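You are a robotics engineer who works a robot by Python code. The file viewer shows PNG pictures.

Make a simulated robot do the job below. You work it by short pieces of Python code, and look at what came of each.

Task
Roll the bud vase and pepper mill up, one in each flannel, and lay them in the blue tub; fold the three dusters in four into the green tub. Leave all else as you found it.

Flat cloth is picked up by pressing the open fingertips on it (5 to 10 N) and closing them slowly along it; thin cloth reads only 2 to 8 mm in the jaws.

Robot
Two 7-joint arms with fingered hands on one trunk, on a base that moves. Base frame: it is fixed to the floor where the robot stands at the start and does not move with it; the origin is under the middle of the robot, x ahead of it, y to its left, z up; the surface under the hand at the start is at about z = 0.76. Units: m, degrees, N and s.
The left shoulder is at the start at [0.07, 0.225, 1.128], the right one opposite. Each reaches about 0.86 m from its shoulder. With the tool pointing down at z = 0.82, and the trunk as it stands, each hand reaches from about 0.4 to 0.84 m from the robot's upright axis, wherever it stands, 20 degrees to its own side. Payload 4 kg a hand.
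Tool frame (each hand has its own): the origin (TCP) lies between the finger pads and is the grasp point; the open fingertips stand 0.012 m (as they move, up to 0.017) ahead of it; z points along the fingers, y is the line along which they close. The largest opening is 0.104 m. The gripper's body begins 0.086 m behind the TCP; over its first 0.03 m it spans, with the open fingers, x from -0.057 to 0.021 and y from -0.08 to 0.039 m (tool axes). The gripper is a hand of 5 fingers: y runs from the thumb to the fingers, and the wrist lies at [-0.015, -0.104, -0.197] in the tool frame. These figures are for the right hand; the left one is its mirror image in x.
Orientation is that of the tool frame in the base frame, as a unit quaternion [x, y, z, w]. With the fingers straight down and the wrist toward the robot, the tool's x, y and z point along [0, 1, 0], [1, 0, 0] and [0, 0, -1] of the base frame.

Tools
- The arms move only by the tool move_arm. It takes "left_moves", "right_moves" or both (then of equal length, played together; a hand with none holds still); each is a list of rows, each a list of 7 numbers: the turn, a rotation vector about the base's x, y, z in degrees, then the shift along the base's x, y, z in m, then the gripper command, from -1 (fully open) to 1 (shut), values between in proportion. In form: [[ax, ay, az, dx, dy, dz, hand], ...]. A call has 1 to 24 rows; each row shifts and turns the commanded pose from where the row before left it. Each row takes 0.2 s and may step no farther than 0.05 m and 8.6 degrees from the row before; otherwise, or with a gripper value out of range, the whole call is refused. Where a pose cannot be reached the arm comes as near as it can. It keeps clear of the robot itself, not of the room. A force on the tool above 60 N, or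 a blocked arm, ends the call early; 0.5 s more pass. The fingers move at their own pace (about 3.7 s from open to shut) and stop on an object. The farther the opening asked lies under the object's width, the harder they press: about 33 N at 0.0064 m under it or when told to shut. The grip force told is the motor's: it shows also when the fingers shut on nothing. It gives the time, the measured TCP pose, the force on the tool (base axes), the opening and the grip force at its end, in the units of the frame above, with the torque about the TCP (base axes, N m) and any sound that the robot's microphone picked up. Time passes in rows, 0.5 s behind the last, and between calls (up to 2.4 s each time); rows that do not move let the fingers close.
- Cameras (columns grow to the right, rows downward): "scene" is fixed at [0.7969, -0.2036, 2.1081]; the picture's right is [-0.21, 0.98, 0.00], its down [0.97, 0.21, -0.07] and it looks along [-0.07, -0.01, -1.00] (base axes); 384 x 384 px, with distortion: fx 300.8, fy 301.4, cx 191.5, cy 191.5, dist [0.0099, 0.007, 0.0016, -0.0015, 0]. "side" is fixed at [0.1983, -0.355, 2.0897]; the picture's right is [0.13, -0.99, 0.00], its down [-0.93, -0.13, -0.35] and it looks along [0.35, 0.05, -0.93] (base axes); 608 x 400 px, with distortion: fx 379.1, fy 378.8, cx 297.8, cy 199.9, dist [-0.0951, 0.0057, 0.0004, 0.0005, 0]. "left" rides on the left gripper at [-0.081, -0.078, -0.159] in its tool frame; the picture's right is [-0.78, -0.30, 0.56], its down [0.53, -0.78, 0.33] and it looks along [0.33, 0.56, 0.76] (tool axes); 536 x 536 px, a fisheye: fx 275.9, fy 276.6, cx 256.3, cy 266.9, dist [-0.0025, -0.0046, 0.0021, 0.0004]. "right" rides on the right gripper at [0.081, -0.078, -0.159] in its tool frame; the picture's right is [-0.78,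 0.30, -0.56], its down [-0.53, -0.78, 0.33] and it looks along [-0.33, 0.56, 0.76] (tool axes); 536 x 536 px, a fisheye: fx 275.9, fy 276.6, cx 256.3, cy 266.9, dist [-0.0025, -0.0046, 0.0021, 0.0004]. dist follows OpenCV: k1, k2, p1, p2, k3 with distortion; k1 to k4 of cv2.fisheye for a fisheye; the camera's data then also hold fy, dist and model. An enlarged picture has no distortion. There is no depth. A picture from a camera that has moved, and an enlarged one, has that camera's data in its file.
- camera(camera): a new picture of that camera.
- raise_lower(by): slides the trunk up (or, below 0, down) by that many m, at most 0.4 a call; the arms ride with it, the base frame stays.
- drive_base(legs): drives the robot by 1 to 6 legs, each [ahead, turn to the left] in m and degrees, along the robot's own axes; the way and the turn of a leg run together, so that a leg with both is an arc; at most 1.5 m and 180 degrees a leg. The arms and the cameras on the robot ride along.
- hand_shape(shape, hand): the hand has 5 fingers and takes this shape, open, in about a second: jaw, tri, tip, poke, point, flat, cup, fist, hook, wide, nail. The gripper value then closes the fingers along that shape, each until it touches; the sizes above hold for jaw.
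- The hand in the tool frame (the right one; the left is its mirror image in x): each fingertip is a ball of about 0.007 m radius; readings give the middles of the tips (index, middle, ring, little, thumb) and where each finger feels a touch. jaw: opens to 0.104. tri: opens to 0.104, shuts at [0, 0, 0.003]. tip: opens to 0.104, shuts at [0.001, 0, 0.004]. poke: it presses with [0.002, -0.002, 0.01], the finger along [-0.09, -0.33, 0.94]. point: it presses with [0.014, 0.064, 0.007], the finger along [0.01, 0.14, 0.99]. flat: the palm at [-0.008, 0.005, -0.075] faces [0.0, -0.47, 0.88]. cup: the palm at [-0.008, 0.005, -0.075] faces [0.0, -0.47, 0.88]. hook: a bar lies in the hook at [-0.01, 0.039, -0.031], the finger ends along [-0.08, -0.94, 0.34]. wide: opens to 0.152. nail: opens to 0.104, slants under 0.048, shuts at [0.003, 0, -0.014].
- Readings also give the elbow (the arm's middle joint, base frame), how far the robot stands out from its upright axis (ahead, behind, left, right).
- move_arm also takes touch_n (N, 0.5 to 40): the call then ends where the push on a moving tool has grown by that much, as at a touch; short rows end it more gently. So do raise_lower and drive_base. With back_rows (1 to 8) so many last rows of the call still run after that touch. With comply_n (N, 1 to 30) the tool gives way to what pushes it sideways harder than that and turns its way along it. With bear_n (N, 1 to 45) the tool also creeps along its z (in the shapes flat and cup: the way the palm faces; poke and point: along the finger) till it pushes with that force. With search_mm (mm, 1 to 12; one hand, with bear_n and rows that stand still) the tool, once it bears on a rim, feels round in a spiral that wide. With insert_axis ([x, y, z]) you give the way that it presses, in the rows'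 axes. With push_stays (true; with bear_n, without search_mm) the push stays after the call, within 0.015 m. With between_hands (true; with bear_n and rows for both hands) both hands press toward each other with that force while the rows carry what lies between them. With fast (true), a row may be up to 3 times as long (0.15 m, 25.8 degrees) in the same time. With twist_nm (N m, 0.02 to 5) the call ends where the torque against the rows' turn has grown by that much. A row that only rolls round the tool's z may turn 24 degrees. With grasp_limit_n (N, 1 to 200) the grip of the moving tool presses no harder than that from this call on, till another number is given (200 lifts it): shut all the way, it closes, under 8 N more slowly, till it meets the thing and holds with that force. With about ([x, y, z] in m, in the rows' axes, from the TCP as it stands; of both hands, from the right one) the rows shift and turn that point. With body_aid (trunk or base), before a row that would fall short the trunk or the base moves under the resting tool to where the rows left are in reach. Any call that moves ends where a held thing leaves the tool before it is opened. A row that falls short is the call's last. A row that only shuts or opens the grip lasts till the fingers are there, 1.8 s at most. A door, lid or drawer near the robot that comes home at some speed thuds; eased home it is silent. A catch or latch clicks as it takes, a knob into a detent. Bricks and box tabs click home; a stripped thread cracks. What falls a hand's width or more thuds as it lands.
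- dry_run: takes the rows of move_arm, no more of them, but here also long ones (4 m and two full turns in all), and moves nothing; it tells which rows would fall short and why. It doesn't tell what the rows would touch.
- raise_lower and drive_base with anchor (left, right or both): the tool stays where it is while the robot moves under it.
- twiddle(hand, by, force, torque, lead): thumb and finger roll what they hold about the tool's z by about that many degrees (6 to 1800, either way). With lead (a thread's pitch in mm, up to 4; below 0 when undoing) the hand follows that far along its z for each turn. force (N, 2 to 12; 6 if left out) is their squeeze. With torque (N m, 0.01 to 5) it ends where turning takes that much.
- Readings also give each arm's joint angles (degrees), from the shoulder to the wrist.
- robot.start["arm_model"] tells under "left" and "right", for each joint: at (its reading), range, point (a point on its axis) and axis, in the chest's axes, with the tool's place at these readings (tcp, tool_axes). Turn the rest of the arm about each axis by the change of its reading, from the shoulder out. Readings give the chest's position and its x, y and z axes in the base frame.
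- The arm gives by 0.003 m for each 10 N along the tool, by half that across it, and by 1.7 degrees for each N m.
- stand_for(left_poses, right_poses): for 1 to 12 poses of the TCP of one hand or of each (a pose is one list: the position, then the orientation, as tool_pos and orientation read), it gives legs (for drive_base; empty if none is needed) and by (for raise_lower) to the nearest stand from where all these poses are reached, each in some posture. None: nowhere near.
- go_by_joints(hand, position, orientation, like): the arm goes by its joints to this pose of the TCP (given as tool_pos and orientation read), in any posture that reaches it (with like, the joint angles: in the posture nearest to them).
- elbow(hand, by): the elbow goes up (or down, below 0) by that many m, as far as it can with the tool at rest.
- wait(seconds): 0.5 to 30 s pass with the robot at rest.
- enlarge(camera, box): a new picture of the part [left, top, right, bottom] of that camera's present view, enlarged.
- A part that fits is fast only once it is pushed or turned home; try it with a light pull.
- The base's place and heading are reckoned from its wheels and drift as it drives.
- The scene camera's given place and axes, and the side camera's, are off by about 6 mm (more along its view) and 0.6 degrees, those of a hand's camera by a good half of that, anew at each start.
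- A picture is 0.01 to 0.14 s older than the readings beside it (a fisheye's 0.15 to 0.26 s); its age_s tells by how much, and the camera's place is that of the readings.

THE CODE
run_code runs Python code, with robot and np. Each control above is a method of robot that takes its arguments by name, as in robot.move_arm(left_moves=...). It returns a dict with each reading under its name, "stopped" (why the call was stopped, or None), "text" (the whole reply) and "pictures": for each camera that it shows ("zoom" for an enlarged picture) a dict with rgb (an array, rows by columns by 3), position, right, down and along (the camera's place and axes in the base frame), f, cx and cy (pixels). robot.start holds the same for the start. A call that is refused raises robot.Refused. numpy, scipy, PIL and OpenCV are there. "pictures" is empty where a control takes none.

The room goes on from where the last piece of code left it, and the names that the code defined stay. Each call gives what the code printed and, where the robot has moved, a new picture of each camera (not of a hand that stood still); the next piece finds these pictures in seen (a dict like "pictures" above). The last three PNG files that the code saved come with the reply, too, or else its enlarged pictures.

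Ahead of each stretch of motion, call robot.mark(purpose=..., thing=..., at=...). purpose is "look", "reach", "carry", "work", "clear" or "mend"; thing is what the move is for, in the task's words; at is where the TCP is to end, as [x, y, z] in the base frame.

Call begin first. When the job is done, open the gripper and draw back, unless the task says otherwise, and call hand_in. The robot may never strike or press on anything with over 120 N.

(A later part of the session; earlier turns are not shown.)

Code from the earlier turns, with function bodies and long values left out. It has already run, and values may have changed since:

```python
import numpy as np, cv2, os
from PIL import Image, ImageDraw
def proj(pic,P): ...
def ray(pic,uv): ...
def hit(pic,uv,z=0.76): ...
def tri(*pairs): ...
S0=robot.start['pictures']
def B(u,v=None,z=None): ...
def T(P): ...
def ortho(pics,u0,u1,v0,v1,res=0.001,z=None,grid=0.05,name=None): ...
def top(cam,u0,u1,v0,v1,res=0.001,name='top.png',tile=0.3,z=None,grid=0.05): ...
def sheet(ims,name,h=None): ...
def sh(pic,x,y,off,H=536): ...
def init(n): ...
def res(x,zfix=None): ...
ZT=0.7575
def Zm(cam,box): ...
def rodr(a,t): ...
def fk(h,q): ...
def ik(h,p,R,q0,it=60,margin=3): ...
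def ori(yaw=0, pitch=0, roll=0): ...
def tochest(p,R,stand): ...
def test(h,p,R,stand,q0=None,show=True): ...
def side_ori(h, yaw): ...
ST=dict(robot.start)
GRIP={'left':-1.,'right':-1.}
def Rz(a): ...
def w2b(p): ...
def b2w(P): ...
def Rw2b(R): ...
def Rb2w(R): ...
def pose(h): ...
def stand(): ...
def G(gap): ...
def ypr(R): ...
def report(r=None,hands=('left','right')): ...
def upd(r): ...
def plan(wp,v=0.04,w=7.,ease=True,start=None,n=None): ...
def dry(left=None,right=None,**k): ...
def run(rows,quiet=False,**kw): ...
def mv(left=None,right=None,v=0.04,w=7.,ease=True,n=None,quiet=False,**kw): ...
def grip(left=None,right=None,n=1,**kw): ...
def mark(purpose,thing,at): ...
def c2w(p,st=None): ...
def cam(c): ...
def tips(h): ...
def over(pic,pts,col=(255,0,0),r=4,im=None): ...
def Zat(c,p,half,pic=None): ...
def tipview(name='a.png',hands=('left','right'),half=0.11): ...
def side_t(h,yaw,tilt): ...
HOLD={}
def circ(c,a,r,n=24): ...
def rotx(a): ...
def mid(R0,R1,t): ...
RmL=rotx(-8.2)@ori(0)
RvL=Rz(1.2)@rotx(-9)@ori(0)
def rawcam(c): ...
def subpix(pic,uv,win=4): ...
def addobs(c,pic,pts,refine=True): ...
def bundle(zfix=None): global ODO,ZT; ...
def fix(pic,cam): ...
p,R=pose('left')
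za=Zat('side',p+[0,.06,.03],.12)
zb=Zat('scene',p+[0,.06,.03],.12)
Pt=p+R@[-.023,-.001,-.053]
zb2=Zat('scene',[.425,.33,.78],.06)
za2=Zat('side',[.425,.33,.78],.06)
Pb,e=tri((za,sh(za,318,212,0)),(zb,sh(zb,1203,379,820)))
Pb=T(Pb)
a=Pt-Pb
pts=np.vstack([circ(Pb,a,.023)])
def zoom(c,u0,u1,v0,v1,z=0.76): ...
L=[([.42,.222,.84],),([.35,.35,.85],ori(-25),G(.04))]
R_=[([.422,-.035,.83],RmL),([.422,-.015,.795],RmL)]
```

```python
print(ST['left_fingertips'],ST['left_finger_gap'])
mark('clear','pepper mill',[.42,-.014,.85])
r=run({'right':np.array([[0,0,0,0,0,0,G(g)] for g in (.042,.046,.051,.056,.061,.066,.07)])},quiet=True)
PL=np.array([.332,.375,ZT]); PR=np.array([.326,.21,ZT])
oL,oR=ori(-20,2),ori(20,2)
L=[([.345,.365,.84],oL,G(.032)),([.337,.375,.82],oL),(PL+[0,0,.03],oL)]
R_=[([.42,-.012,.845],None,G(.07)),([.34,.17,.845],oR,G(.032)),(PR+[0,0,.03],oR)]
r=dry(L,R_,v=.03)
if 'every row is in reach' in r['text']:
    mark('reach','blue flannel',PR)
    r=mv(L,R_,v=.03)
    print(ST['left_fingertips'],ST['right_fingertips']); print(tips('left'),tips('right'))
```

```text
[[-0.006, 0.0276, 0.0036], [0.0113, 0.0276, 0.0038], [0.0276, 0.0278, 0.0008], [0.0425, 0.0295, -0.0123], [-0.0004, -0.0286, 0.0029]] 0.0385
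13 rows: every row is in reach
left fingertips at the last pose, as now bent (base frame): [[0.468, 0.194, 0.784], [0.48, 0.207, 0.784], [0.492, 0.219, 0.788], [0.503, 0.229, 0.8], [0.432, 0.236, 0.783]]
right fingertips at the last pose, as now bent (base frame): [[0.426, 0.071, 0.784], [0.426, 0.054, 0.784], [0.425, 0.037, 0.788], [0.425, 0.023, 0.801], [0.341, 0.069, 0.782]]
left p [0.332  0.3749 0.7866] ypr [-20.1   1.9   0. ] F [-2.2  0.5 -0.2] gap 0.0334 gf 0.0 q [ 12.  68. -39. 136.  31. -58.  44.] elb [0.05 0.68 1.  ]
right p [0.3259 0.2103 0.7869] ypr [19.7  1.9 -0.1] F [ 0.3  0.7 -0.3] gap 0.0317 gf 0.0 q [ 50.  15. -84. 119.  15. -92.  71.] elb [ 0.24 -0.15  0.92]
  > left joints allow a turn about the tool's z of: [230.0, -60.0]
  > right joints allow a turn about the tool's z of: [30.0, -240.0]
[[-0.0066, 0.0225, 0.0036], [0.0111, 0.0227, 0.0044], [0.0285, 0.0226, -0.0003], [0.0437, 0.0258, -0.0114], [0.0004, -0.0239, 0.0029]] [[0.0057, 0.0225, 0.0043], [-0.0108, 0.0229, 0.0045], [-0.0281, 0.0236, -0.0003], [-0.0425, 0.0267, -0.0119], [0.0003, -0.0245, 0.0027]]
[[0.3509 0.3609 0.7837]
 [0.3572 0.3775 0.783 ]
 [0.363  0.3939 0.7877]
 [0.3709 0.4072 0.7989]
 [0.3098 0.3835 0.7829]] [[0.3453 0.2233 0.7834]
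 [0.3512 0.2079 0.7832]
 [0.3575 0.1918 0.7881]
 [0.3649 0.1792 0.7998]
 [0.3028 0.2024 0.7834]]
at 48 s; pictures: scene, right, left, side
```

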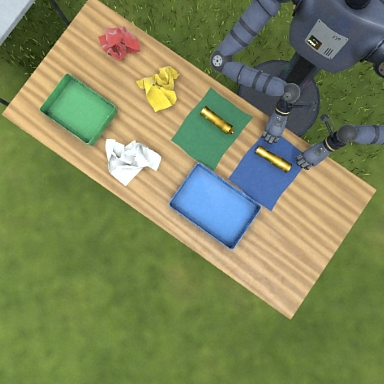

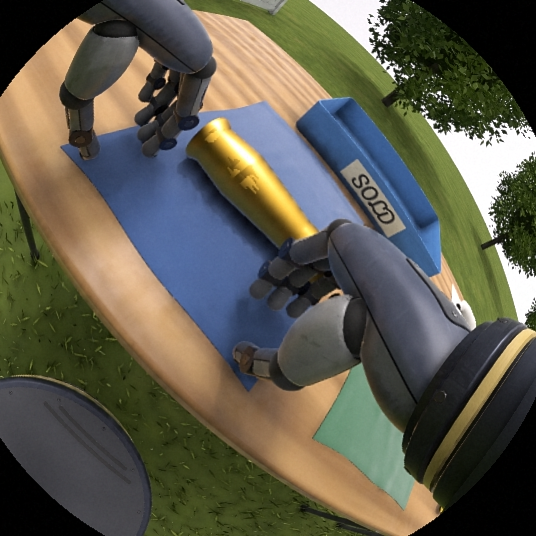

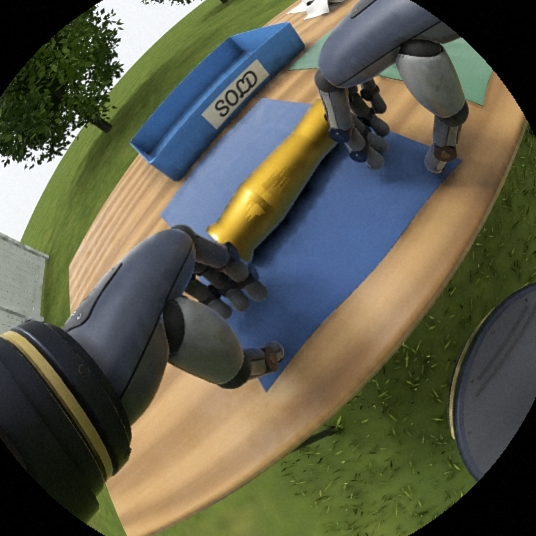

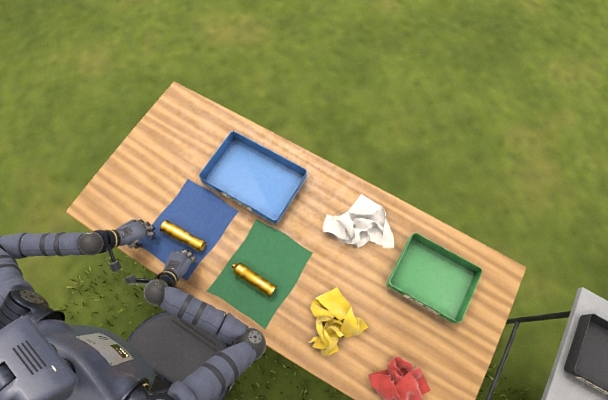

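```python
def omark(name,u1,v1,res,pts,col=(255,0,0),r=.007):
    I=Image.open(name); D=ImageDraw.Draw(I)
    for p in pts:
        x=(v1-p[1])/res; y=(u1-p[0])/res; k=r/res; D.ellipse([x-k,y-k,x+k,y+k],outline=col)
    I.save(name)
def handtop(h,u0,u1,v0,v1,res=.0005,name='a.png',z=None,pts=None,grid=.02,zoomed=True):
    z=ZT+.002 if z is None else z
    pics=[cam(h)]
    if zoomed:
        q=proj(pics[0],B(np.array([[u,v,z] for u in (u0,u1) for v in (v0,v1)])))
        box=[max(0,q[:,0].min()),max(0,q[:,1].min()),min(536,q[:,0].max()),min(536,q[:,1].max())]
        try: pics.append(Zm(h,box))
        except robot.Refused as e: print(e)
    raw=ortho(pics,u0,u1,v0,v1,res,z,grid,name)
    if pts is not None: omark(name,u1,v1,res,pts)
    return raw
def join(names,name):
    ims=[np.array(Image.open(n).convert('RGB')) for n in names]; sheet(ims,name)
    for n in names:
        if n!=name: os.remove(n)
tp=np.vstack([tips('left'),tips('right')])
handtop('left',.26,.46,.15,.45,name='h1.png',pts=tp); handtop('right',.26,.46,.15,.45,name='h2.png',pts=tp); join(['h1.png','h2.png'],'a.png')
_=top('scene',.22,.66,-.2,.47,.0007,'b.png',tile=.35,z=ZT+.025)
```

```text
at 48 s; pictures: a.png, b.png
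```

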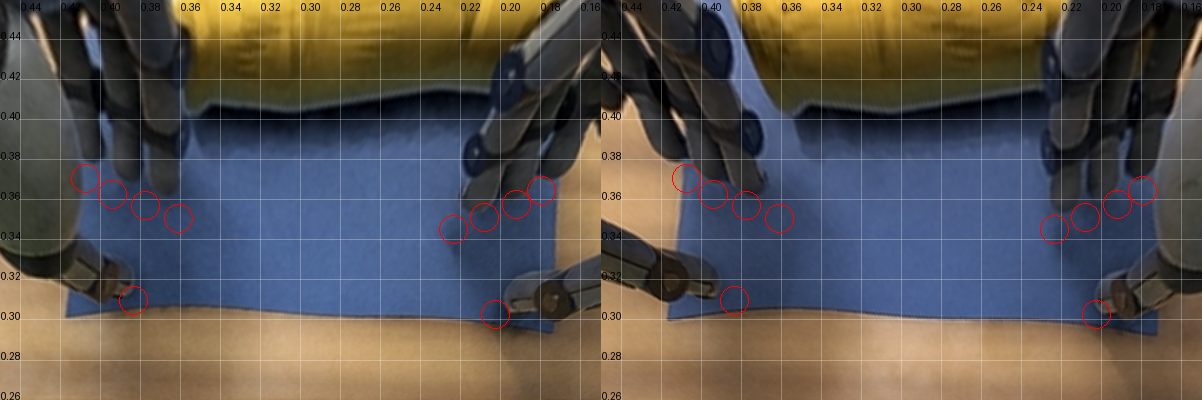

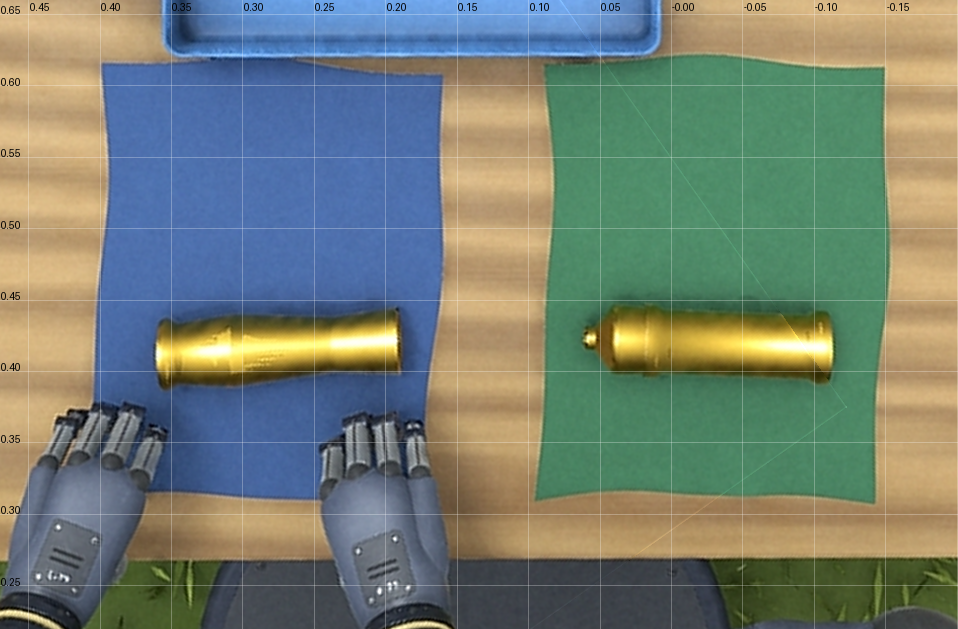

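```python
mark('reach','blue flannel',[.335,.375,.77])
r=mv([([.335,.375,.774],oL)],[([.331,.21,.774],oR)],v=.006,quiet=True)
r=run({h:np.array([[0,0,0,0,0,0,GRIP[h]]]*6,float) for h in('left','right')},bear_n=7)
print(tips('left'),tips('right'))
```

```text
left p [0.3352 0.3743 0.773 ] ypr [-20.1   1.9   0. ] F [-2.8 -1.   9.9] gap 0.0321 gf 0.1 q [ 11.  66. -40. 133.  29. -57.  43.] elb [0.05 0.67 0.99]
right p [0.3306 0.2093 0.7731] ypr [20.2  2.  -0. ] F [ 1.6 -0.2  5.9] gap 0.0332 gf 0.1 q [ 49.  16. -84. 117.  14. -89.  71.] elb [ 0.24 -0.15  0.92]
  > left_touch: [-, -, -, -, [-0.0031, -0.0262, 0.0114]]
  > left joints allow a turn about the tool's z of: [230.0, -90.0]
  > right joints allow a turn about the tool's z of: [40.0, -240.0]
[[0.3542 0.3603 0.7701]
 [0.3605 0.3769 0.7694]
 [0.3662 0.3933 0.7741]
 [0.3741 0.4066 0.7853]
 [0.313  0.3829 0.7693]] [[0.3498 0.2224 0.7696]
 [0.3559 0.207  0.7694]
 [0.3624 0.191  0.7743]
 [0.3699 0.1784 0.786 ]
 [0.3086 0.201  0.7698]]
at 51 s; pictures: scene, right, left, side
```

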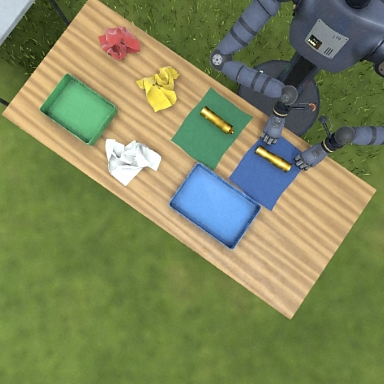

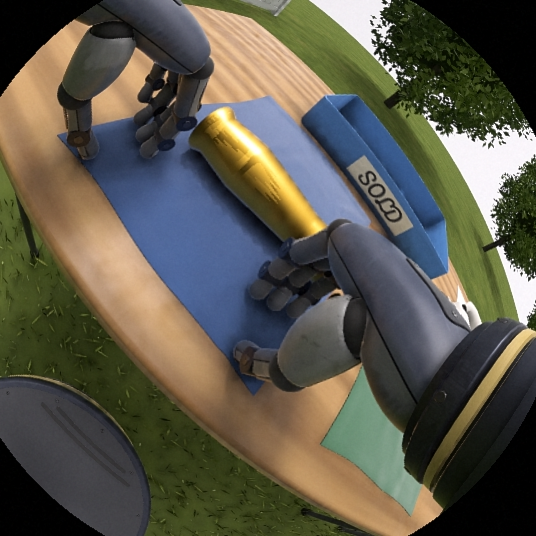

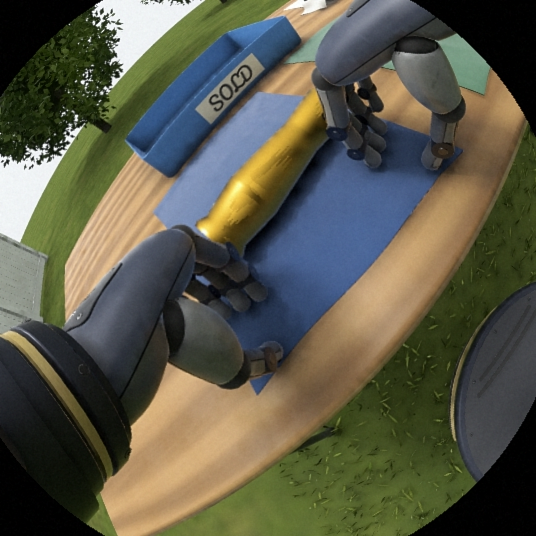

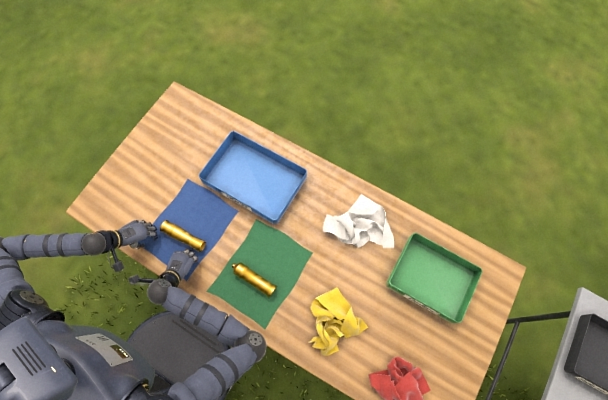

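```python
def close_rows(h,g0,keep=1.0,step=.004,tail=3):
    # keep=1: the fingers stay and the thumb slides; -1: the thumb stays; 0: both slide
    R=Rw2b(pose(h)[1]); y=R[:,1].copy(); y[2]=0; y/=np.linalg.norm(y); rows=[]; g=g0
    while g>1e-6:
        d=min(step,g); g-=d
        rows.append(np.r_[0,0,0,y*keep*d/2,G(g) if g>.0119 else 1.])
    rows+=[np.r_[0,0,0,0,0,0,1.]]*tail
    return np.array(rows)
mark('work','blue flannel',[.35,.37,.773])
r=run({h:close_rows(h,.032,keep=.7) for h in('left','right')},bear_n=7)
print(tips('left'),tips('right'))
def handzoom(name='a.png',half=.05,hs=('left','right'),cross=False):
    ims=[]
    for h in hs:
        ims.append(Zat(h,pose(h)[0],half)['rgb'])
    if cross:
        for h,o in(('left','right'),('right','left')):
            try: ims.append(Zat(o,pose(h)[0],half)['rgb'])
            except Exception as e: print(e)
        Image.fromarray(np.vstack([np.hstack(ims[:2]),np.hstack(ims[2:])])).save(name) if len(ims)==4 else sheet(ims,name)
    else: sheet(ims,name)
handzoom(cross=True)
```

```text
left p [0.345  0.3709 0.7707] ypr [-20.1   2.3   0. ] F [-4.3 -0.3  8.7] gap 0.0053 gf 18.2 q [ 13.  64. -40. 132.  29. -57.  42.] elb [0.05 0.67 0.98]
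right p [0.3411 0.2147 0.7737] ypr [20.4  2.3  0.3] F [-2.3  0.1  6.8] gap 0.0000 gf 18.3 q [ 49.  15. -83. 115.  15. -88.  70.] elb [ 0.24 -0.15  0.92]
  > left joints allow a turn about the tool's z of: [230.0, -70.0]
  > right joints allow a turn about the tool's z of: [40.0, -240.0]
[[0.3528 0.3615 0.7681]
 [0.355  0.3782 0.7686]
 [0.3598 0.3953 0.7704]
 [0.366  0.4081 0.7836]
 [0.3463 0.3695 0.771 ]] [[0.3416 0.2225 0.7705]
 [0.3476 0.2054 0.7695]
 [0.3515 0.1888 0.7721]
 [0.3577 0.1748 0.7859]
 [0.3342 0.2123 0.7697]]
at 54 s; pictures: scene, right, left, side, a.png
```

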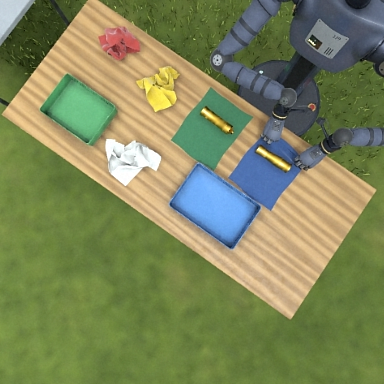

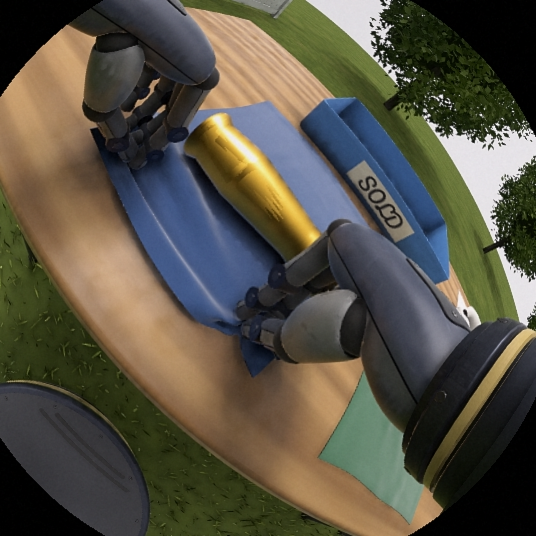

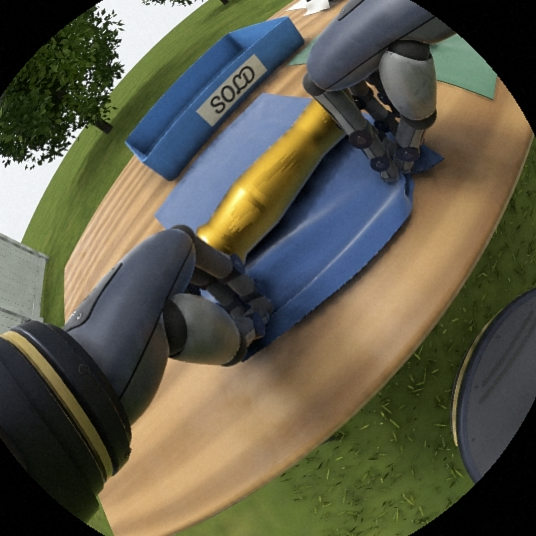

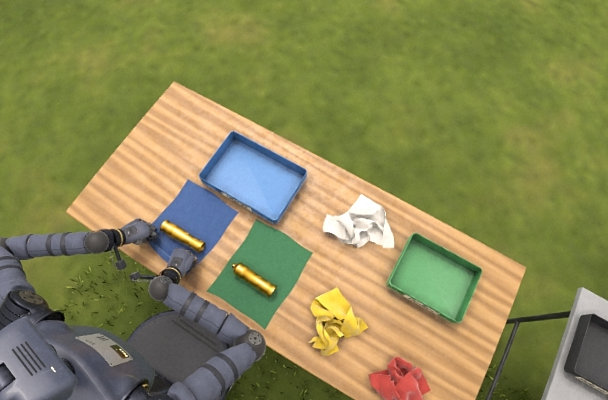

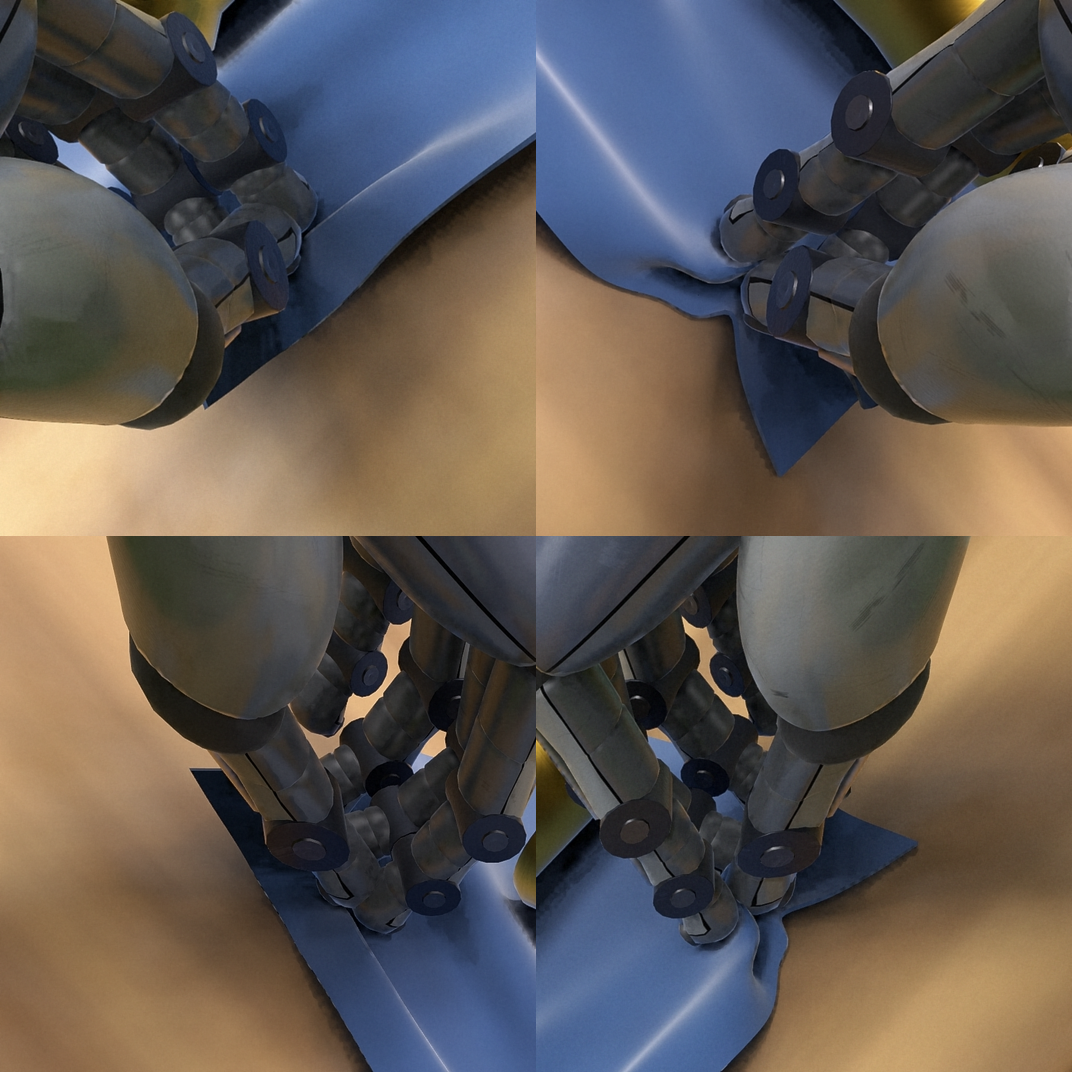

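```python
ZT=0.7595
mark('work','blue flannel',[.45,.37,.83])
def both(path,dv=(.371,.214),yaw=(-20,20),du=(0.002,-.002)):
    return [[([u+du[i],dv[i],z],ori(yaw[i],pt)) for u,z,pt in path] for i in(0,1)]
L,R_=both([(.35,.782,2),(.372,.808,2),(.405,.828,0),(.44,.83,-4)])
r=mv(L,R_,v=.012)
handzoom(half=.09,cross=True)
```

```text
STOPPED: stopped in row 4 (left hand): the held thing left the tool; the commanded pose is now the measured one
left p [0.3618 0.3716 0.7918] ypr [-19.6   1.9   0. ] F [-1.2  0.  -0.1] gap 0.0000 gf 3.8 q [ 17.  64. -39. 131.  34. -61.  40.] elb [0.07 0.66 0.98]
right p [0.3586 0.2128 0.7897] ypr [19.9  1.7 -0. ] F [ 0.9  0.1 -1.1] gap 0.0000 gf 17.8 q [ 51.  15. -81. 114.  18. -88.  68.] elb [ 0.25 -0.14  0.93]
  > left joints allow a turn about the tool's z of: [220.0, -60.0]
  > right joints allow a turn about the tool's z of: [40.0, -230.0]
  > stopped in row 4 (left hand): the held thing left the tool; the commanded pose is now the measured one
at 55 s; pictures: scene, right, left, side, a.png
```

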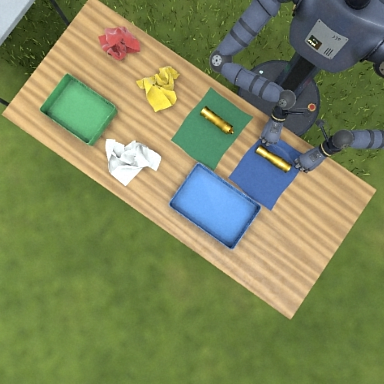

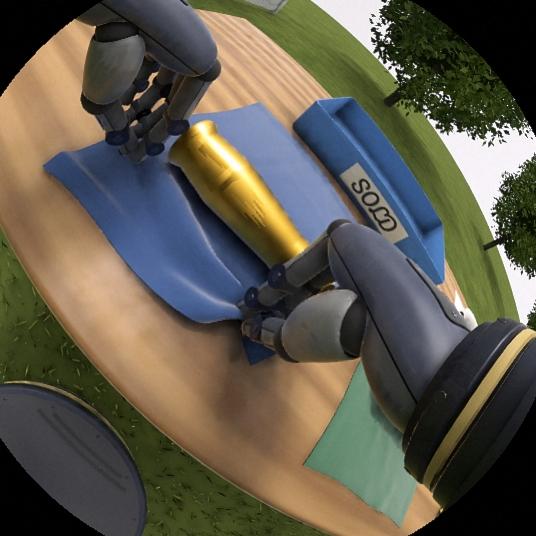

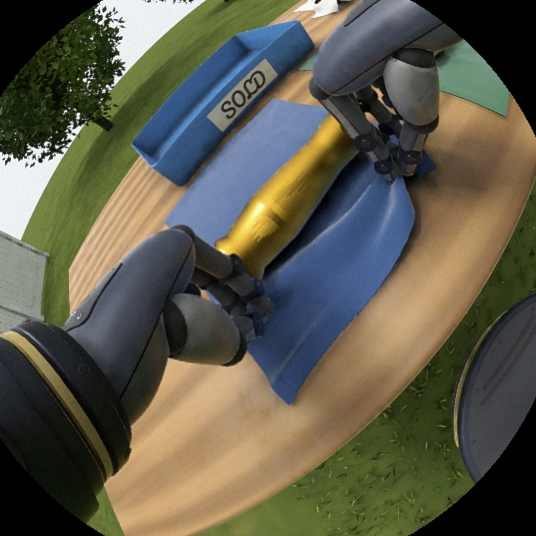

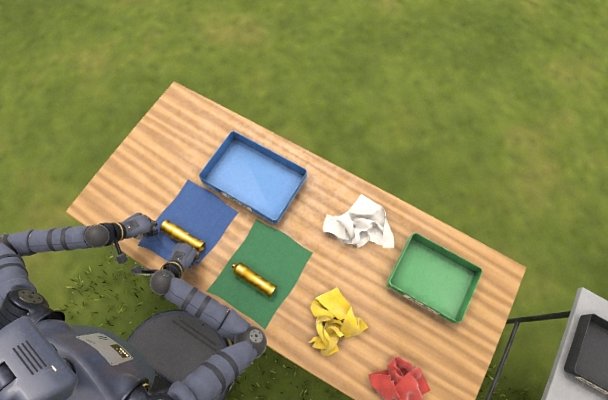

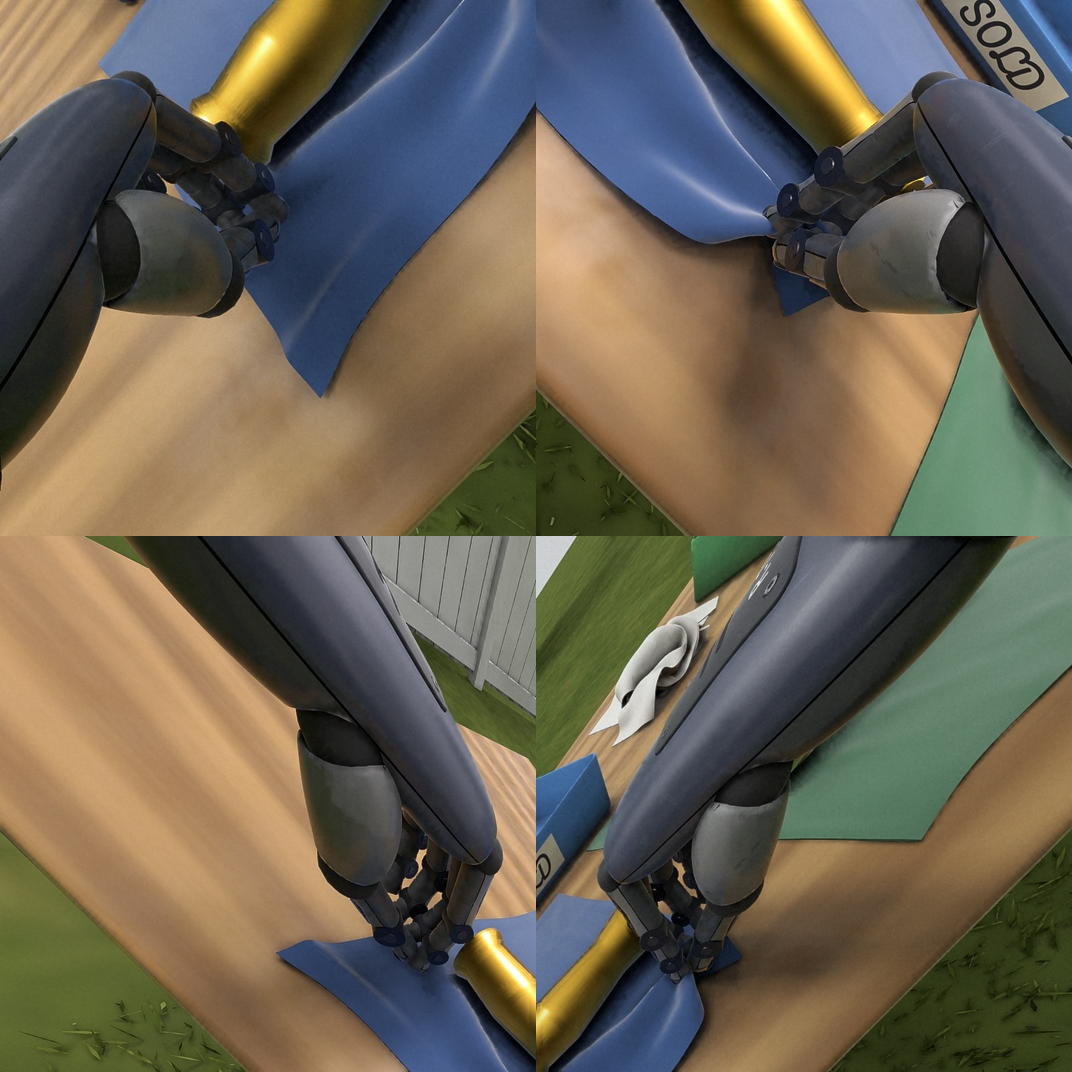

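```python
tp=np.vstack([tips('left'),tips('right')]); print(ST['left_fingertips'],ST['right_fingertips'])
handtop('left',.26,.46,.15,.45,name='h1.png',pts=tp,z=ZT+.001); handtop('right',.26,.46,.15,.45,name='h2.png',pts=tp,z=ZT+.001); join(['h1.png','h2.png'],'a.png')
```

```text
[[-0.0056, 0.0086, 0.0054], [0.0111, 0.0045, 0.0039], [0.0284, 0.0023, 0.0015], [0.0428, 0.0038, -0.012], [0.0002, -0.0008, 0.0019]] [[0.0115, 0.0041, 0.0045], [-0.0113, 0.0026, 0.0054], [-0.0279, 0.0007, 0.0015], [-0.0431, 0.0022, -0.0123], [0.0002, -0.0047, 0.0028]]
at 55 s; pictures: a.png
```

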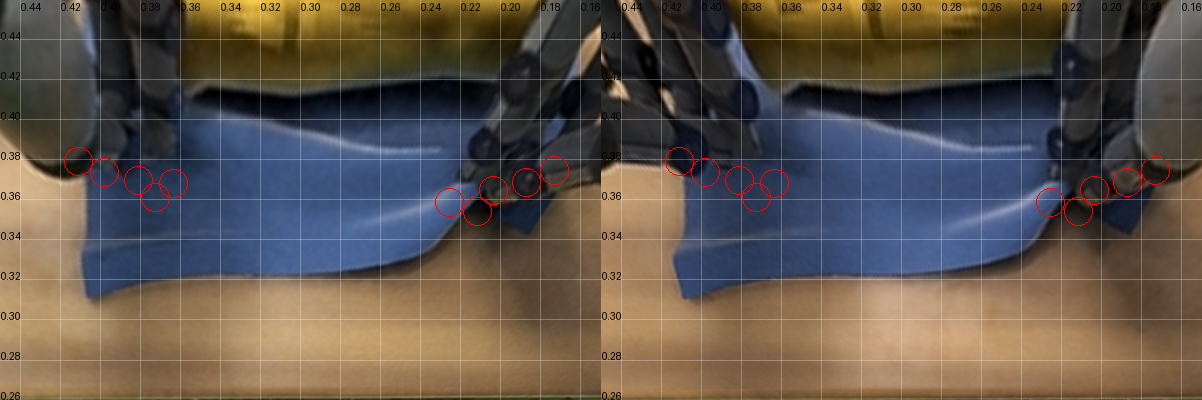

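```python
mark('mend','blue flannel',[.347,.381,.773])
oL=ori(-20,1)
r=mv([([.35,.38,.792],oL,G(.042))],n=4,quiet=True)
r=grip(left=G(.042),n=1,quiet=True)
r=mv([([.347,.381,.7748],oL)],v=.005,quiet=True)
r=run({'left':np.array([[0,0,0,0,0,0,GRIP['left']]]*4,float)},bear_n=5)
print(tips('left'))
r=run({'left':close_rows('left',.042,keep=0)},bear_n=5)
print(tips('left'),ST['left_fingertips'])
handzoom(half=.05,cross=True)
```

```text
left p [0.3471 0.38   0.7724] ypr [-20.1   0.7   0.2] F [-3.4  0.5  5.5] gap 0.0416 gf 0.2 q [ 14.  66. -40. 131.  32. -58.  41.] elb [0.06 0.67 0.99]
  > left joints allow a turn about the tool's z of: [220.0, -60.0]
[[0.3716 0.365  0.7684]
 [0.377  0.3804 0.7693]
 [0.383  0.3966 0.7729]
 [0.3903 0.4099 0.7846]
 [0.3196 0.3901 0.7693]]
left p [0.3476 0.3799 0.7719] ypr [-20.1   1.    0.2] F [-0.7 -0.6  5. ] gap 0.0000 gf 17.9 q [ 13.  66. -40. 131.  32. -58.  41.] elb [0.05 0.67 0.99]
  > left joints allow a turn about the tool's z of: [220.0, -60.0]
[[0.3511 0.3744 0.7672]
 [0.3529 0.3894 0.7695]
 [0.3581 0.4063 0.7725]
 [0.3632 0.4192 0.7853]
 [0.3477 0.3818 0.7693]] [[-0.0039, 0.0051, 0.0048], [0.0108, 0.0017, 0.0025], [0.0285, 0.0008, -0.0005], [0.0424, 0.0014, -0.0132], [0.0019, -0.0006, 0.0026]]
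at 64 s; pictures: scene, left, side, a.png
```

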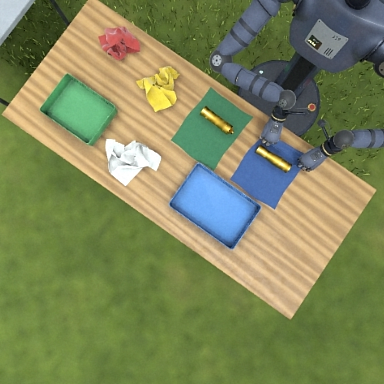

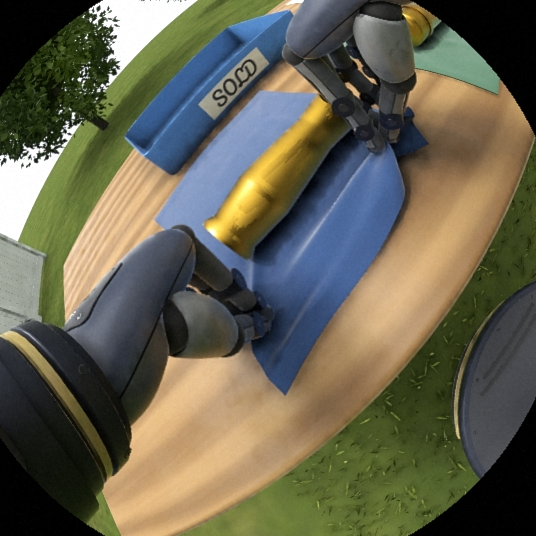

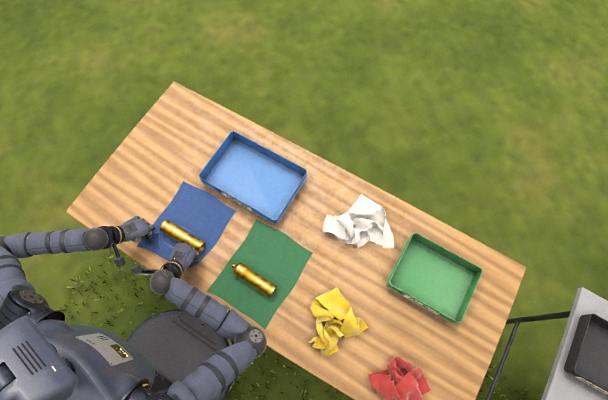

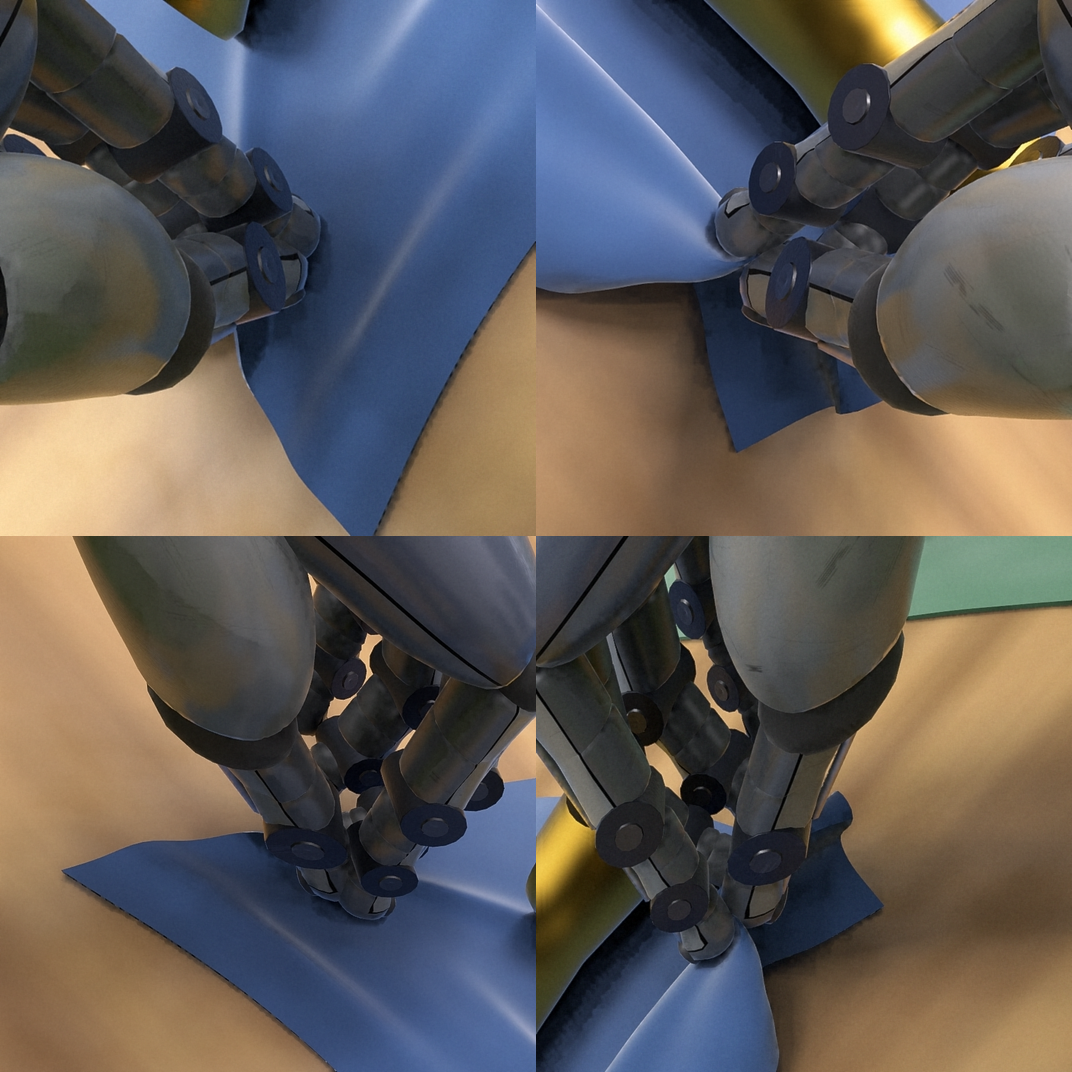

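```python
tp=np.vstack([tips('left'),tips('right')])
handtop('left',.26,.48,.15,.45,name='h1.png',pts=tp,z=ZT+.001); handtop('right',.26,.48,.15,.45,name='h2.png',pts=tp,z=ZT+.001); join(['h1.png','h2.png'],'a.png')
_=top('scene',.22,.66,.08,.47,.0006,'b.png',tile=.45,z=ZT+.025)
```

```text
at 64 s; pictures: a.png, b.png
```

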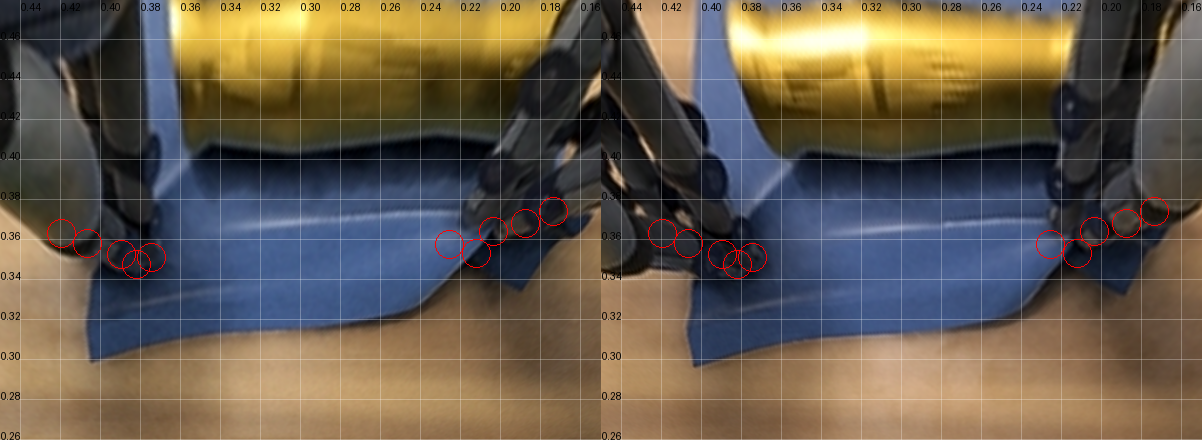

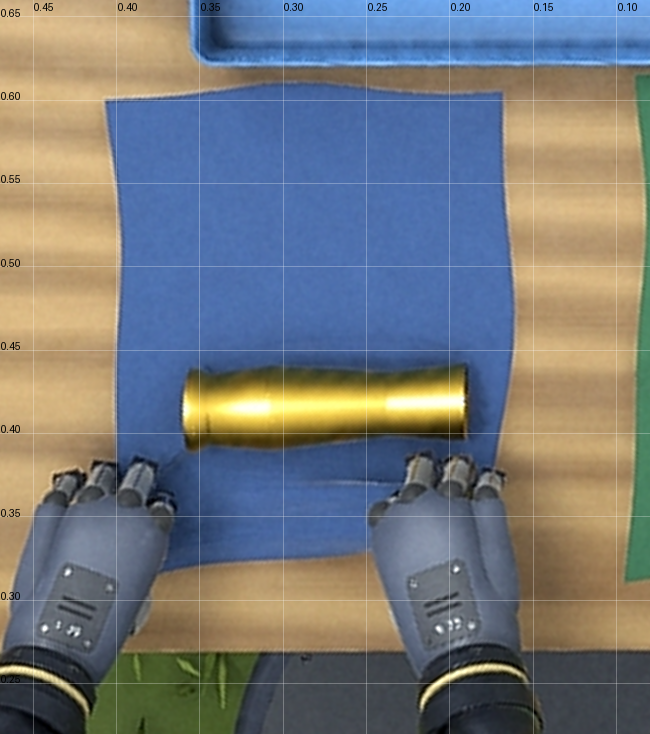

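```python
mark('mend','blue flannel',[.342,.372,.773])
oL=ori(-20,2.0)
r=mv([([.346,.377,.782],oL,G(.004)),([.342,.372,.782],oL,G(.04))],n=8,quiet=True,ease=False)
r=grip(left=G(.04),n=1,quiet=True)
r=mv([([.342,.372,.7742],oL)],v=.005,quiet=True)
r=run({'left':np.array([[0,0,0,0,0,0,GRIP['left']]]*4,float)},bear_n=8)
print(tips('left'),ST['left_fingertips'])
r=run({'left':close_rows('left',.04,keep=0,step=.003)},bear_n=7)
print(tips('left'),ST['left_fingertips'])
handzoom(half=.05,cross=True)
```

```text
left p [0.3416 0.3716 0.773 ] ypr [-20.1   1.7  -0. ] F [-2.9  0.4 11.2] gap 0.0396 gf 0.1 q [ 12.  65. -40. 132.  30. -58.  42.] elb [0.05 0.67 0.98]
  > left_touch: [-, -, -, -, [-0.0026, -0.0307, 0.0121]]
  > left joints allow a turn about the tool's z of: [230.0, -90.0]
[[0.3653 0.3566 0.7702]
 [0.3712 0.3727 0.77  ]
 [0.3769 0.3878 0.7727]
 [0.3838 0.4018 0.7858]
 [0.3154 0.3809 0.769 ]] [[-0.0059, 0.0274, 0.0036], [0.0112, 0.0274, 0.0038], [0.0274, 0.0276, 0.0011], [0.0429, 0.0296, -0.0119], [-0.0003, -0.0279, 0.0032]]
left p [0.3422 0.3714 0.7715] ypr [-20.2   2.3   0. ] F [-2.2 -0.   5.9] gap 0.0055 gf 18.4 q [ 12.  65. -40. 132.  29. -57.  42.] elb [0.05 0.67 0.98]
  > left joints allow a turn about the tool's z of: [230.0, -90.0]
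[[0.3499 0.3614 0.768 ]
 [0.3525 0.379  0.7697]
 [0.3573 0.3952 0.7715]
 [0.3629 0.4097 0.7838]
 [0.3401 0.3692 0.772 ]] [[-0.0067, 0.0106, 0.0039], [0.0107, 0.007, 0.0021], [0.0275, 0.006, 0.0002], [0.0431, 0.0067, -0.012], [-0.0028, -0.0012, -0.0005]]
at 76 s; pictures: scene, left, side, a.png
```

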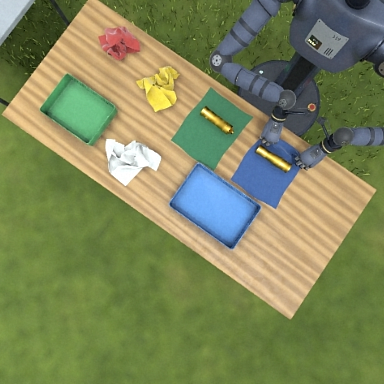

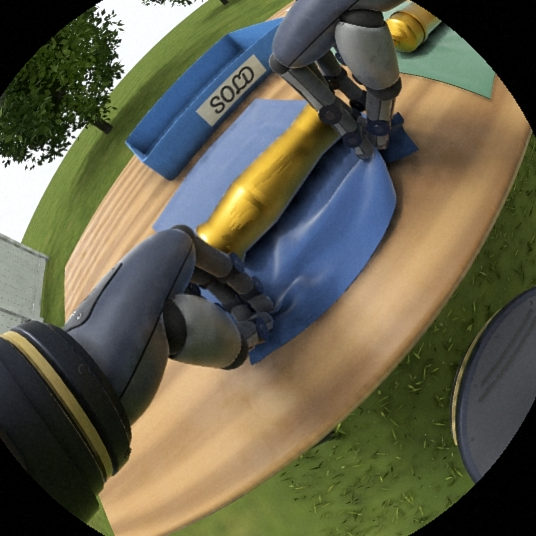

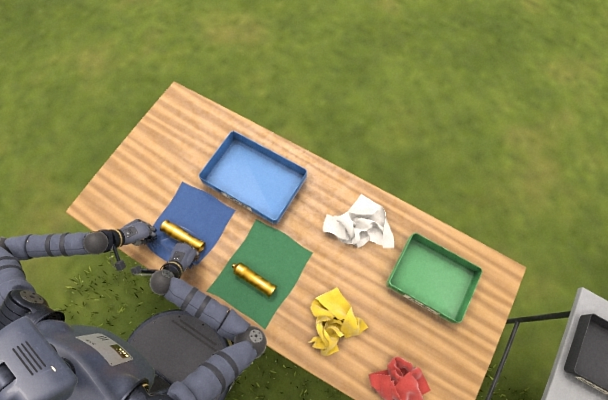

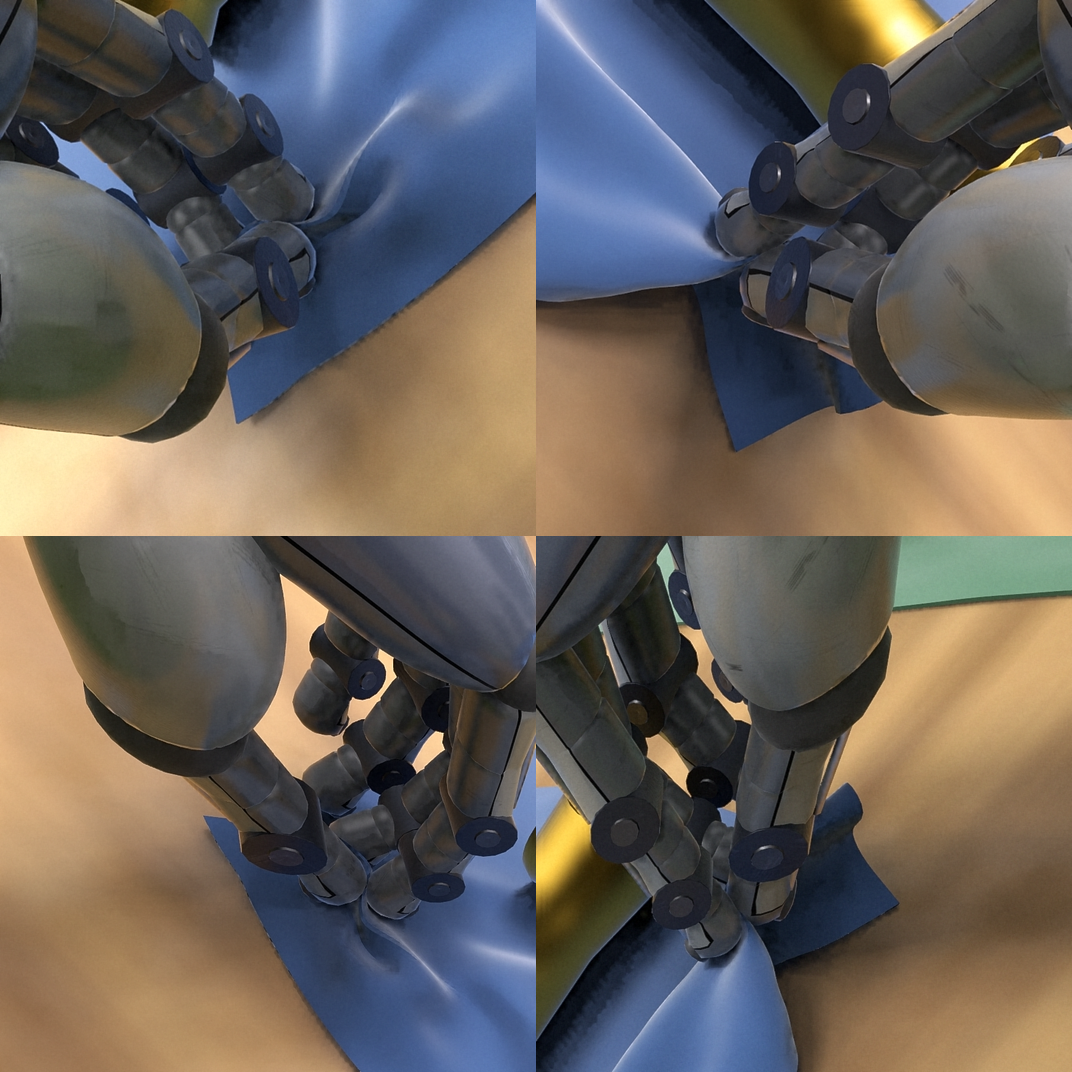

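```python
mark('work','blue flannel',[.36,.37,.79])
r=mv([([.343,.371,.78],oL),([.358,.37,.792],oL)],v=.004)
print(ST['left_fingertips'])
handzoom(half=.06,cross=True)
```

```text
left p [0.358  0.3706 0.7888] ypr [-19.6   1.5   0.2] F [-0.3 -0.7  0.4] gap 0.0051 gf 17.5 q [ 16.  63. -39. 132.  34. -62.  40.] elb [0.07 0.66 0.98]
  > left joints allow a turn about the tool's z of: [220.0, -60.0]
[[-0.006, 0.012, 0.0039], [0.0109, 0.0066, 0.0022], [0.0264, 0.0047, 0.0002], [0.0431, 0.0067, -0.012], [-0.0007, -0.0021, 0.0001]]
at 79 s; pictures: scene, left, side, a.png
```

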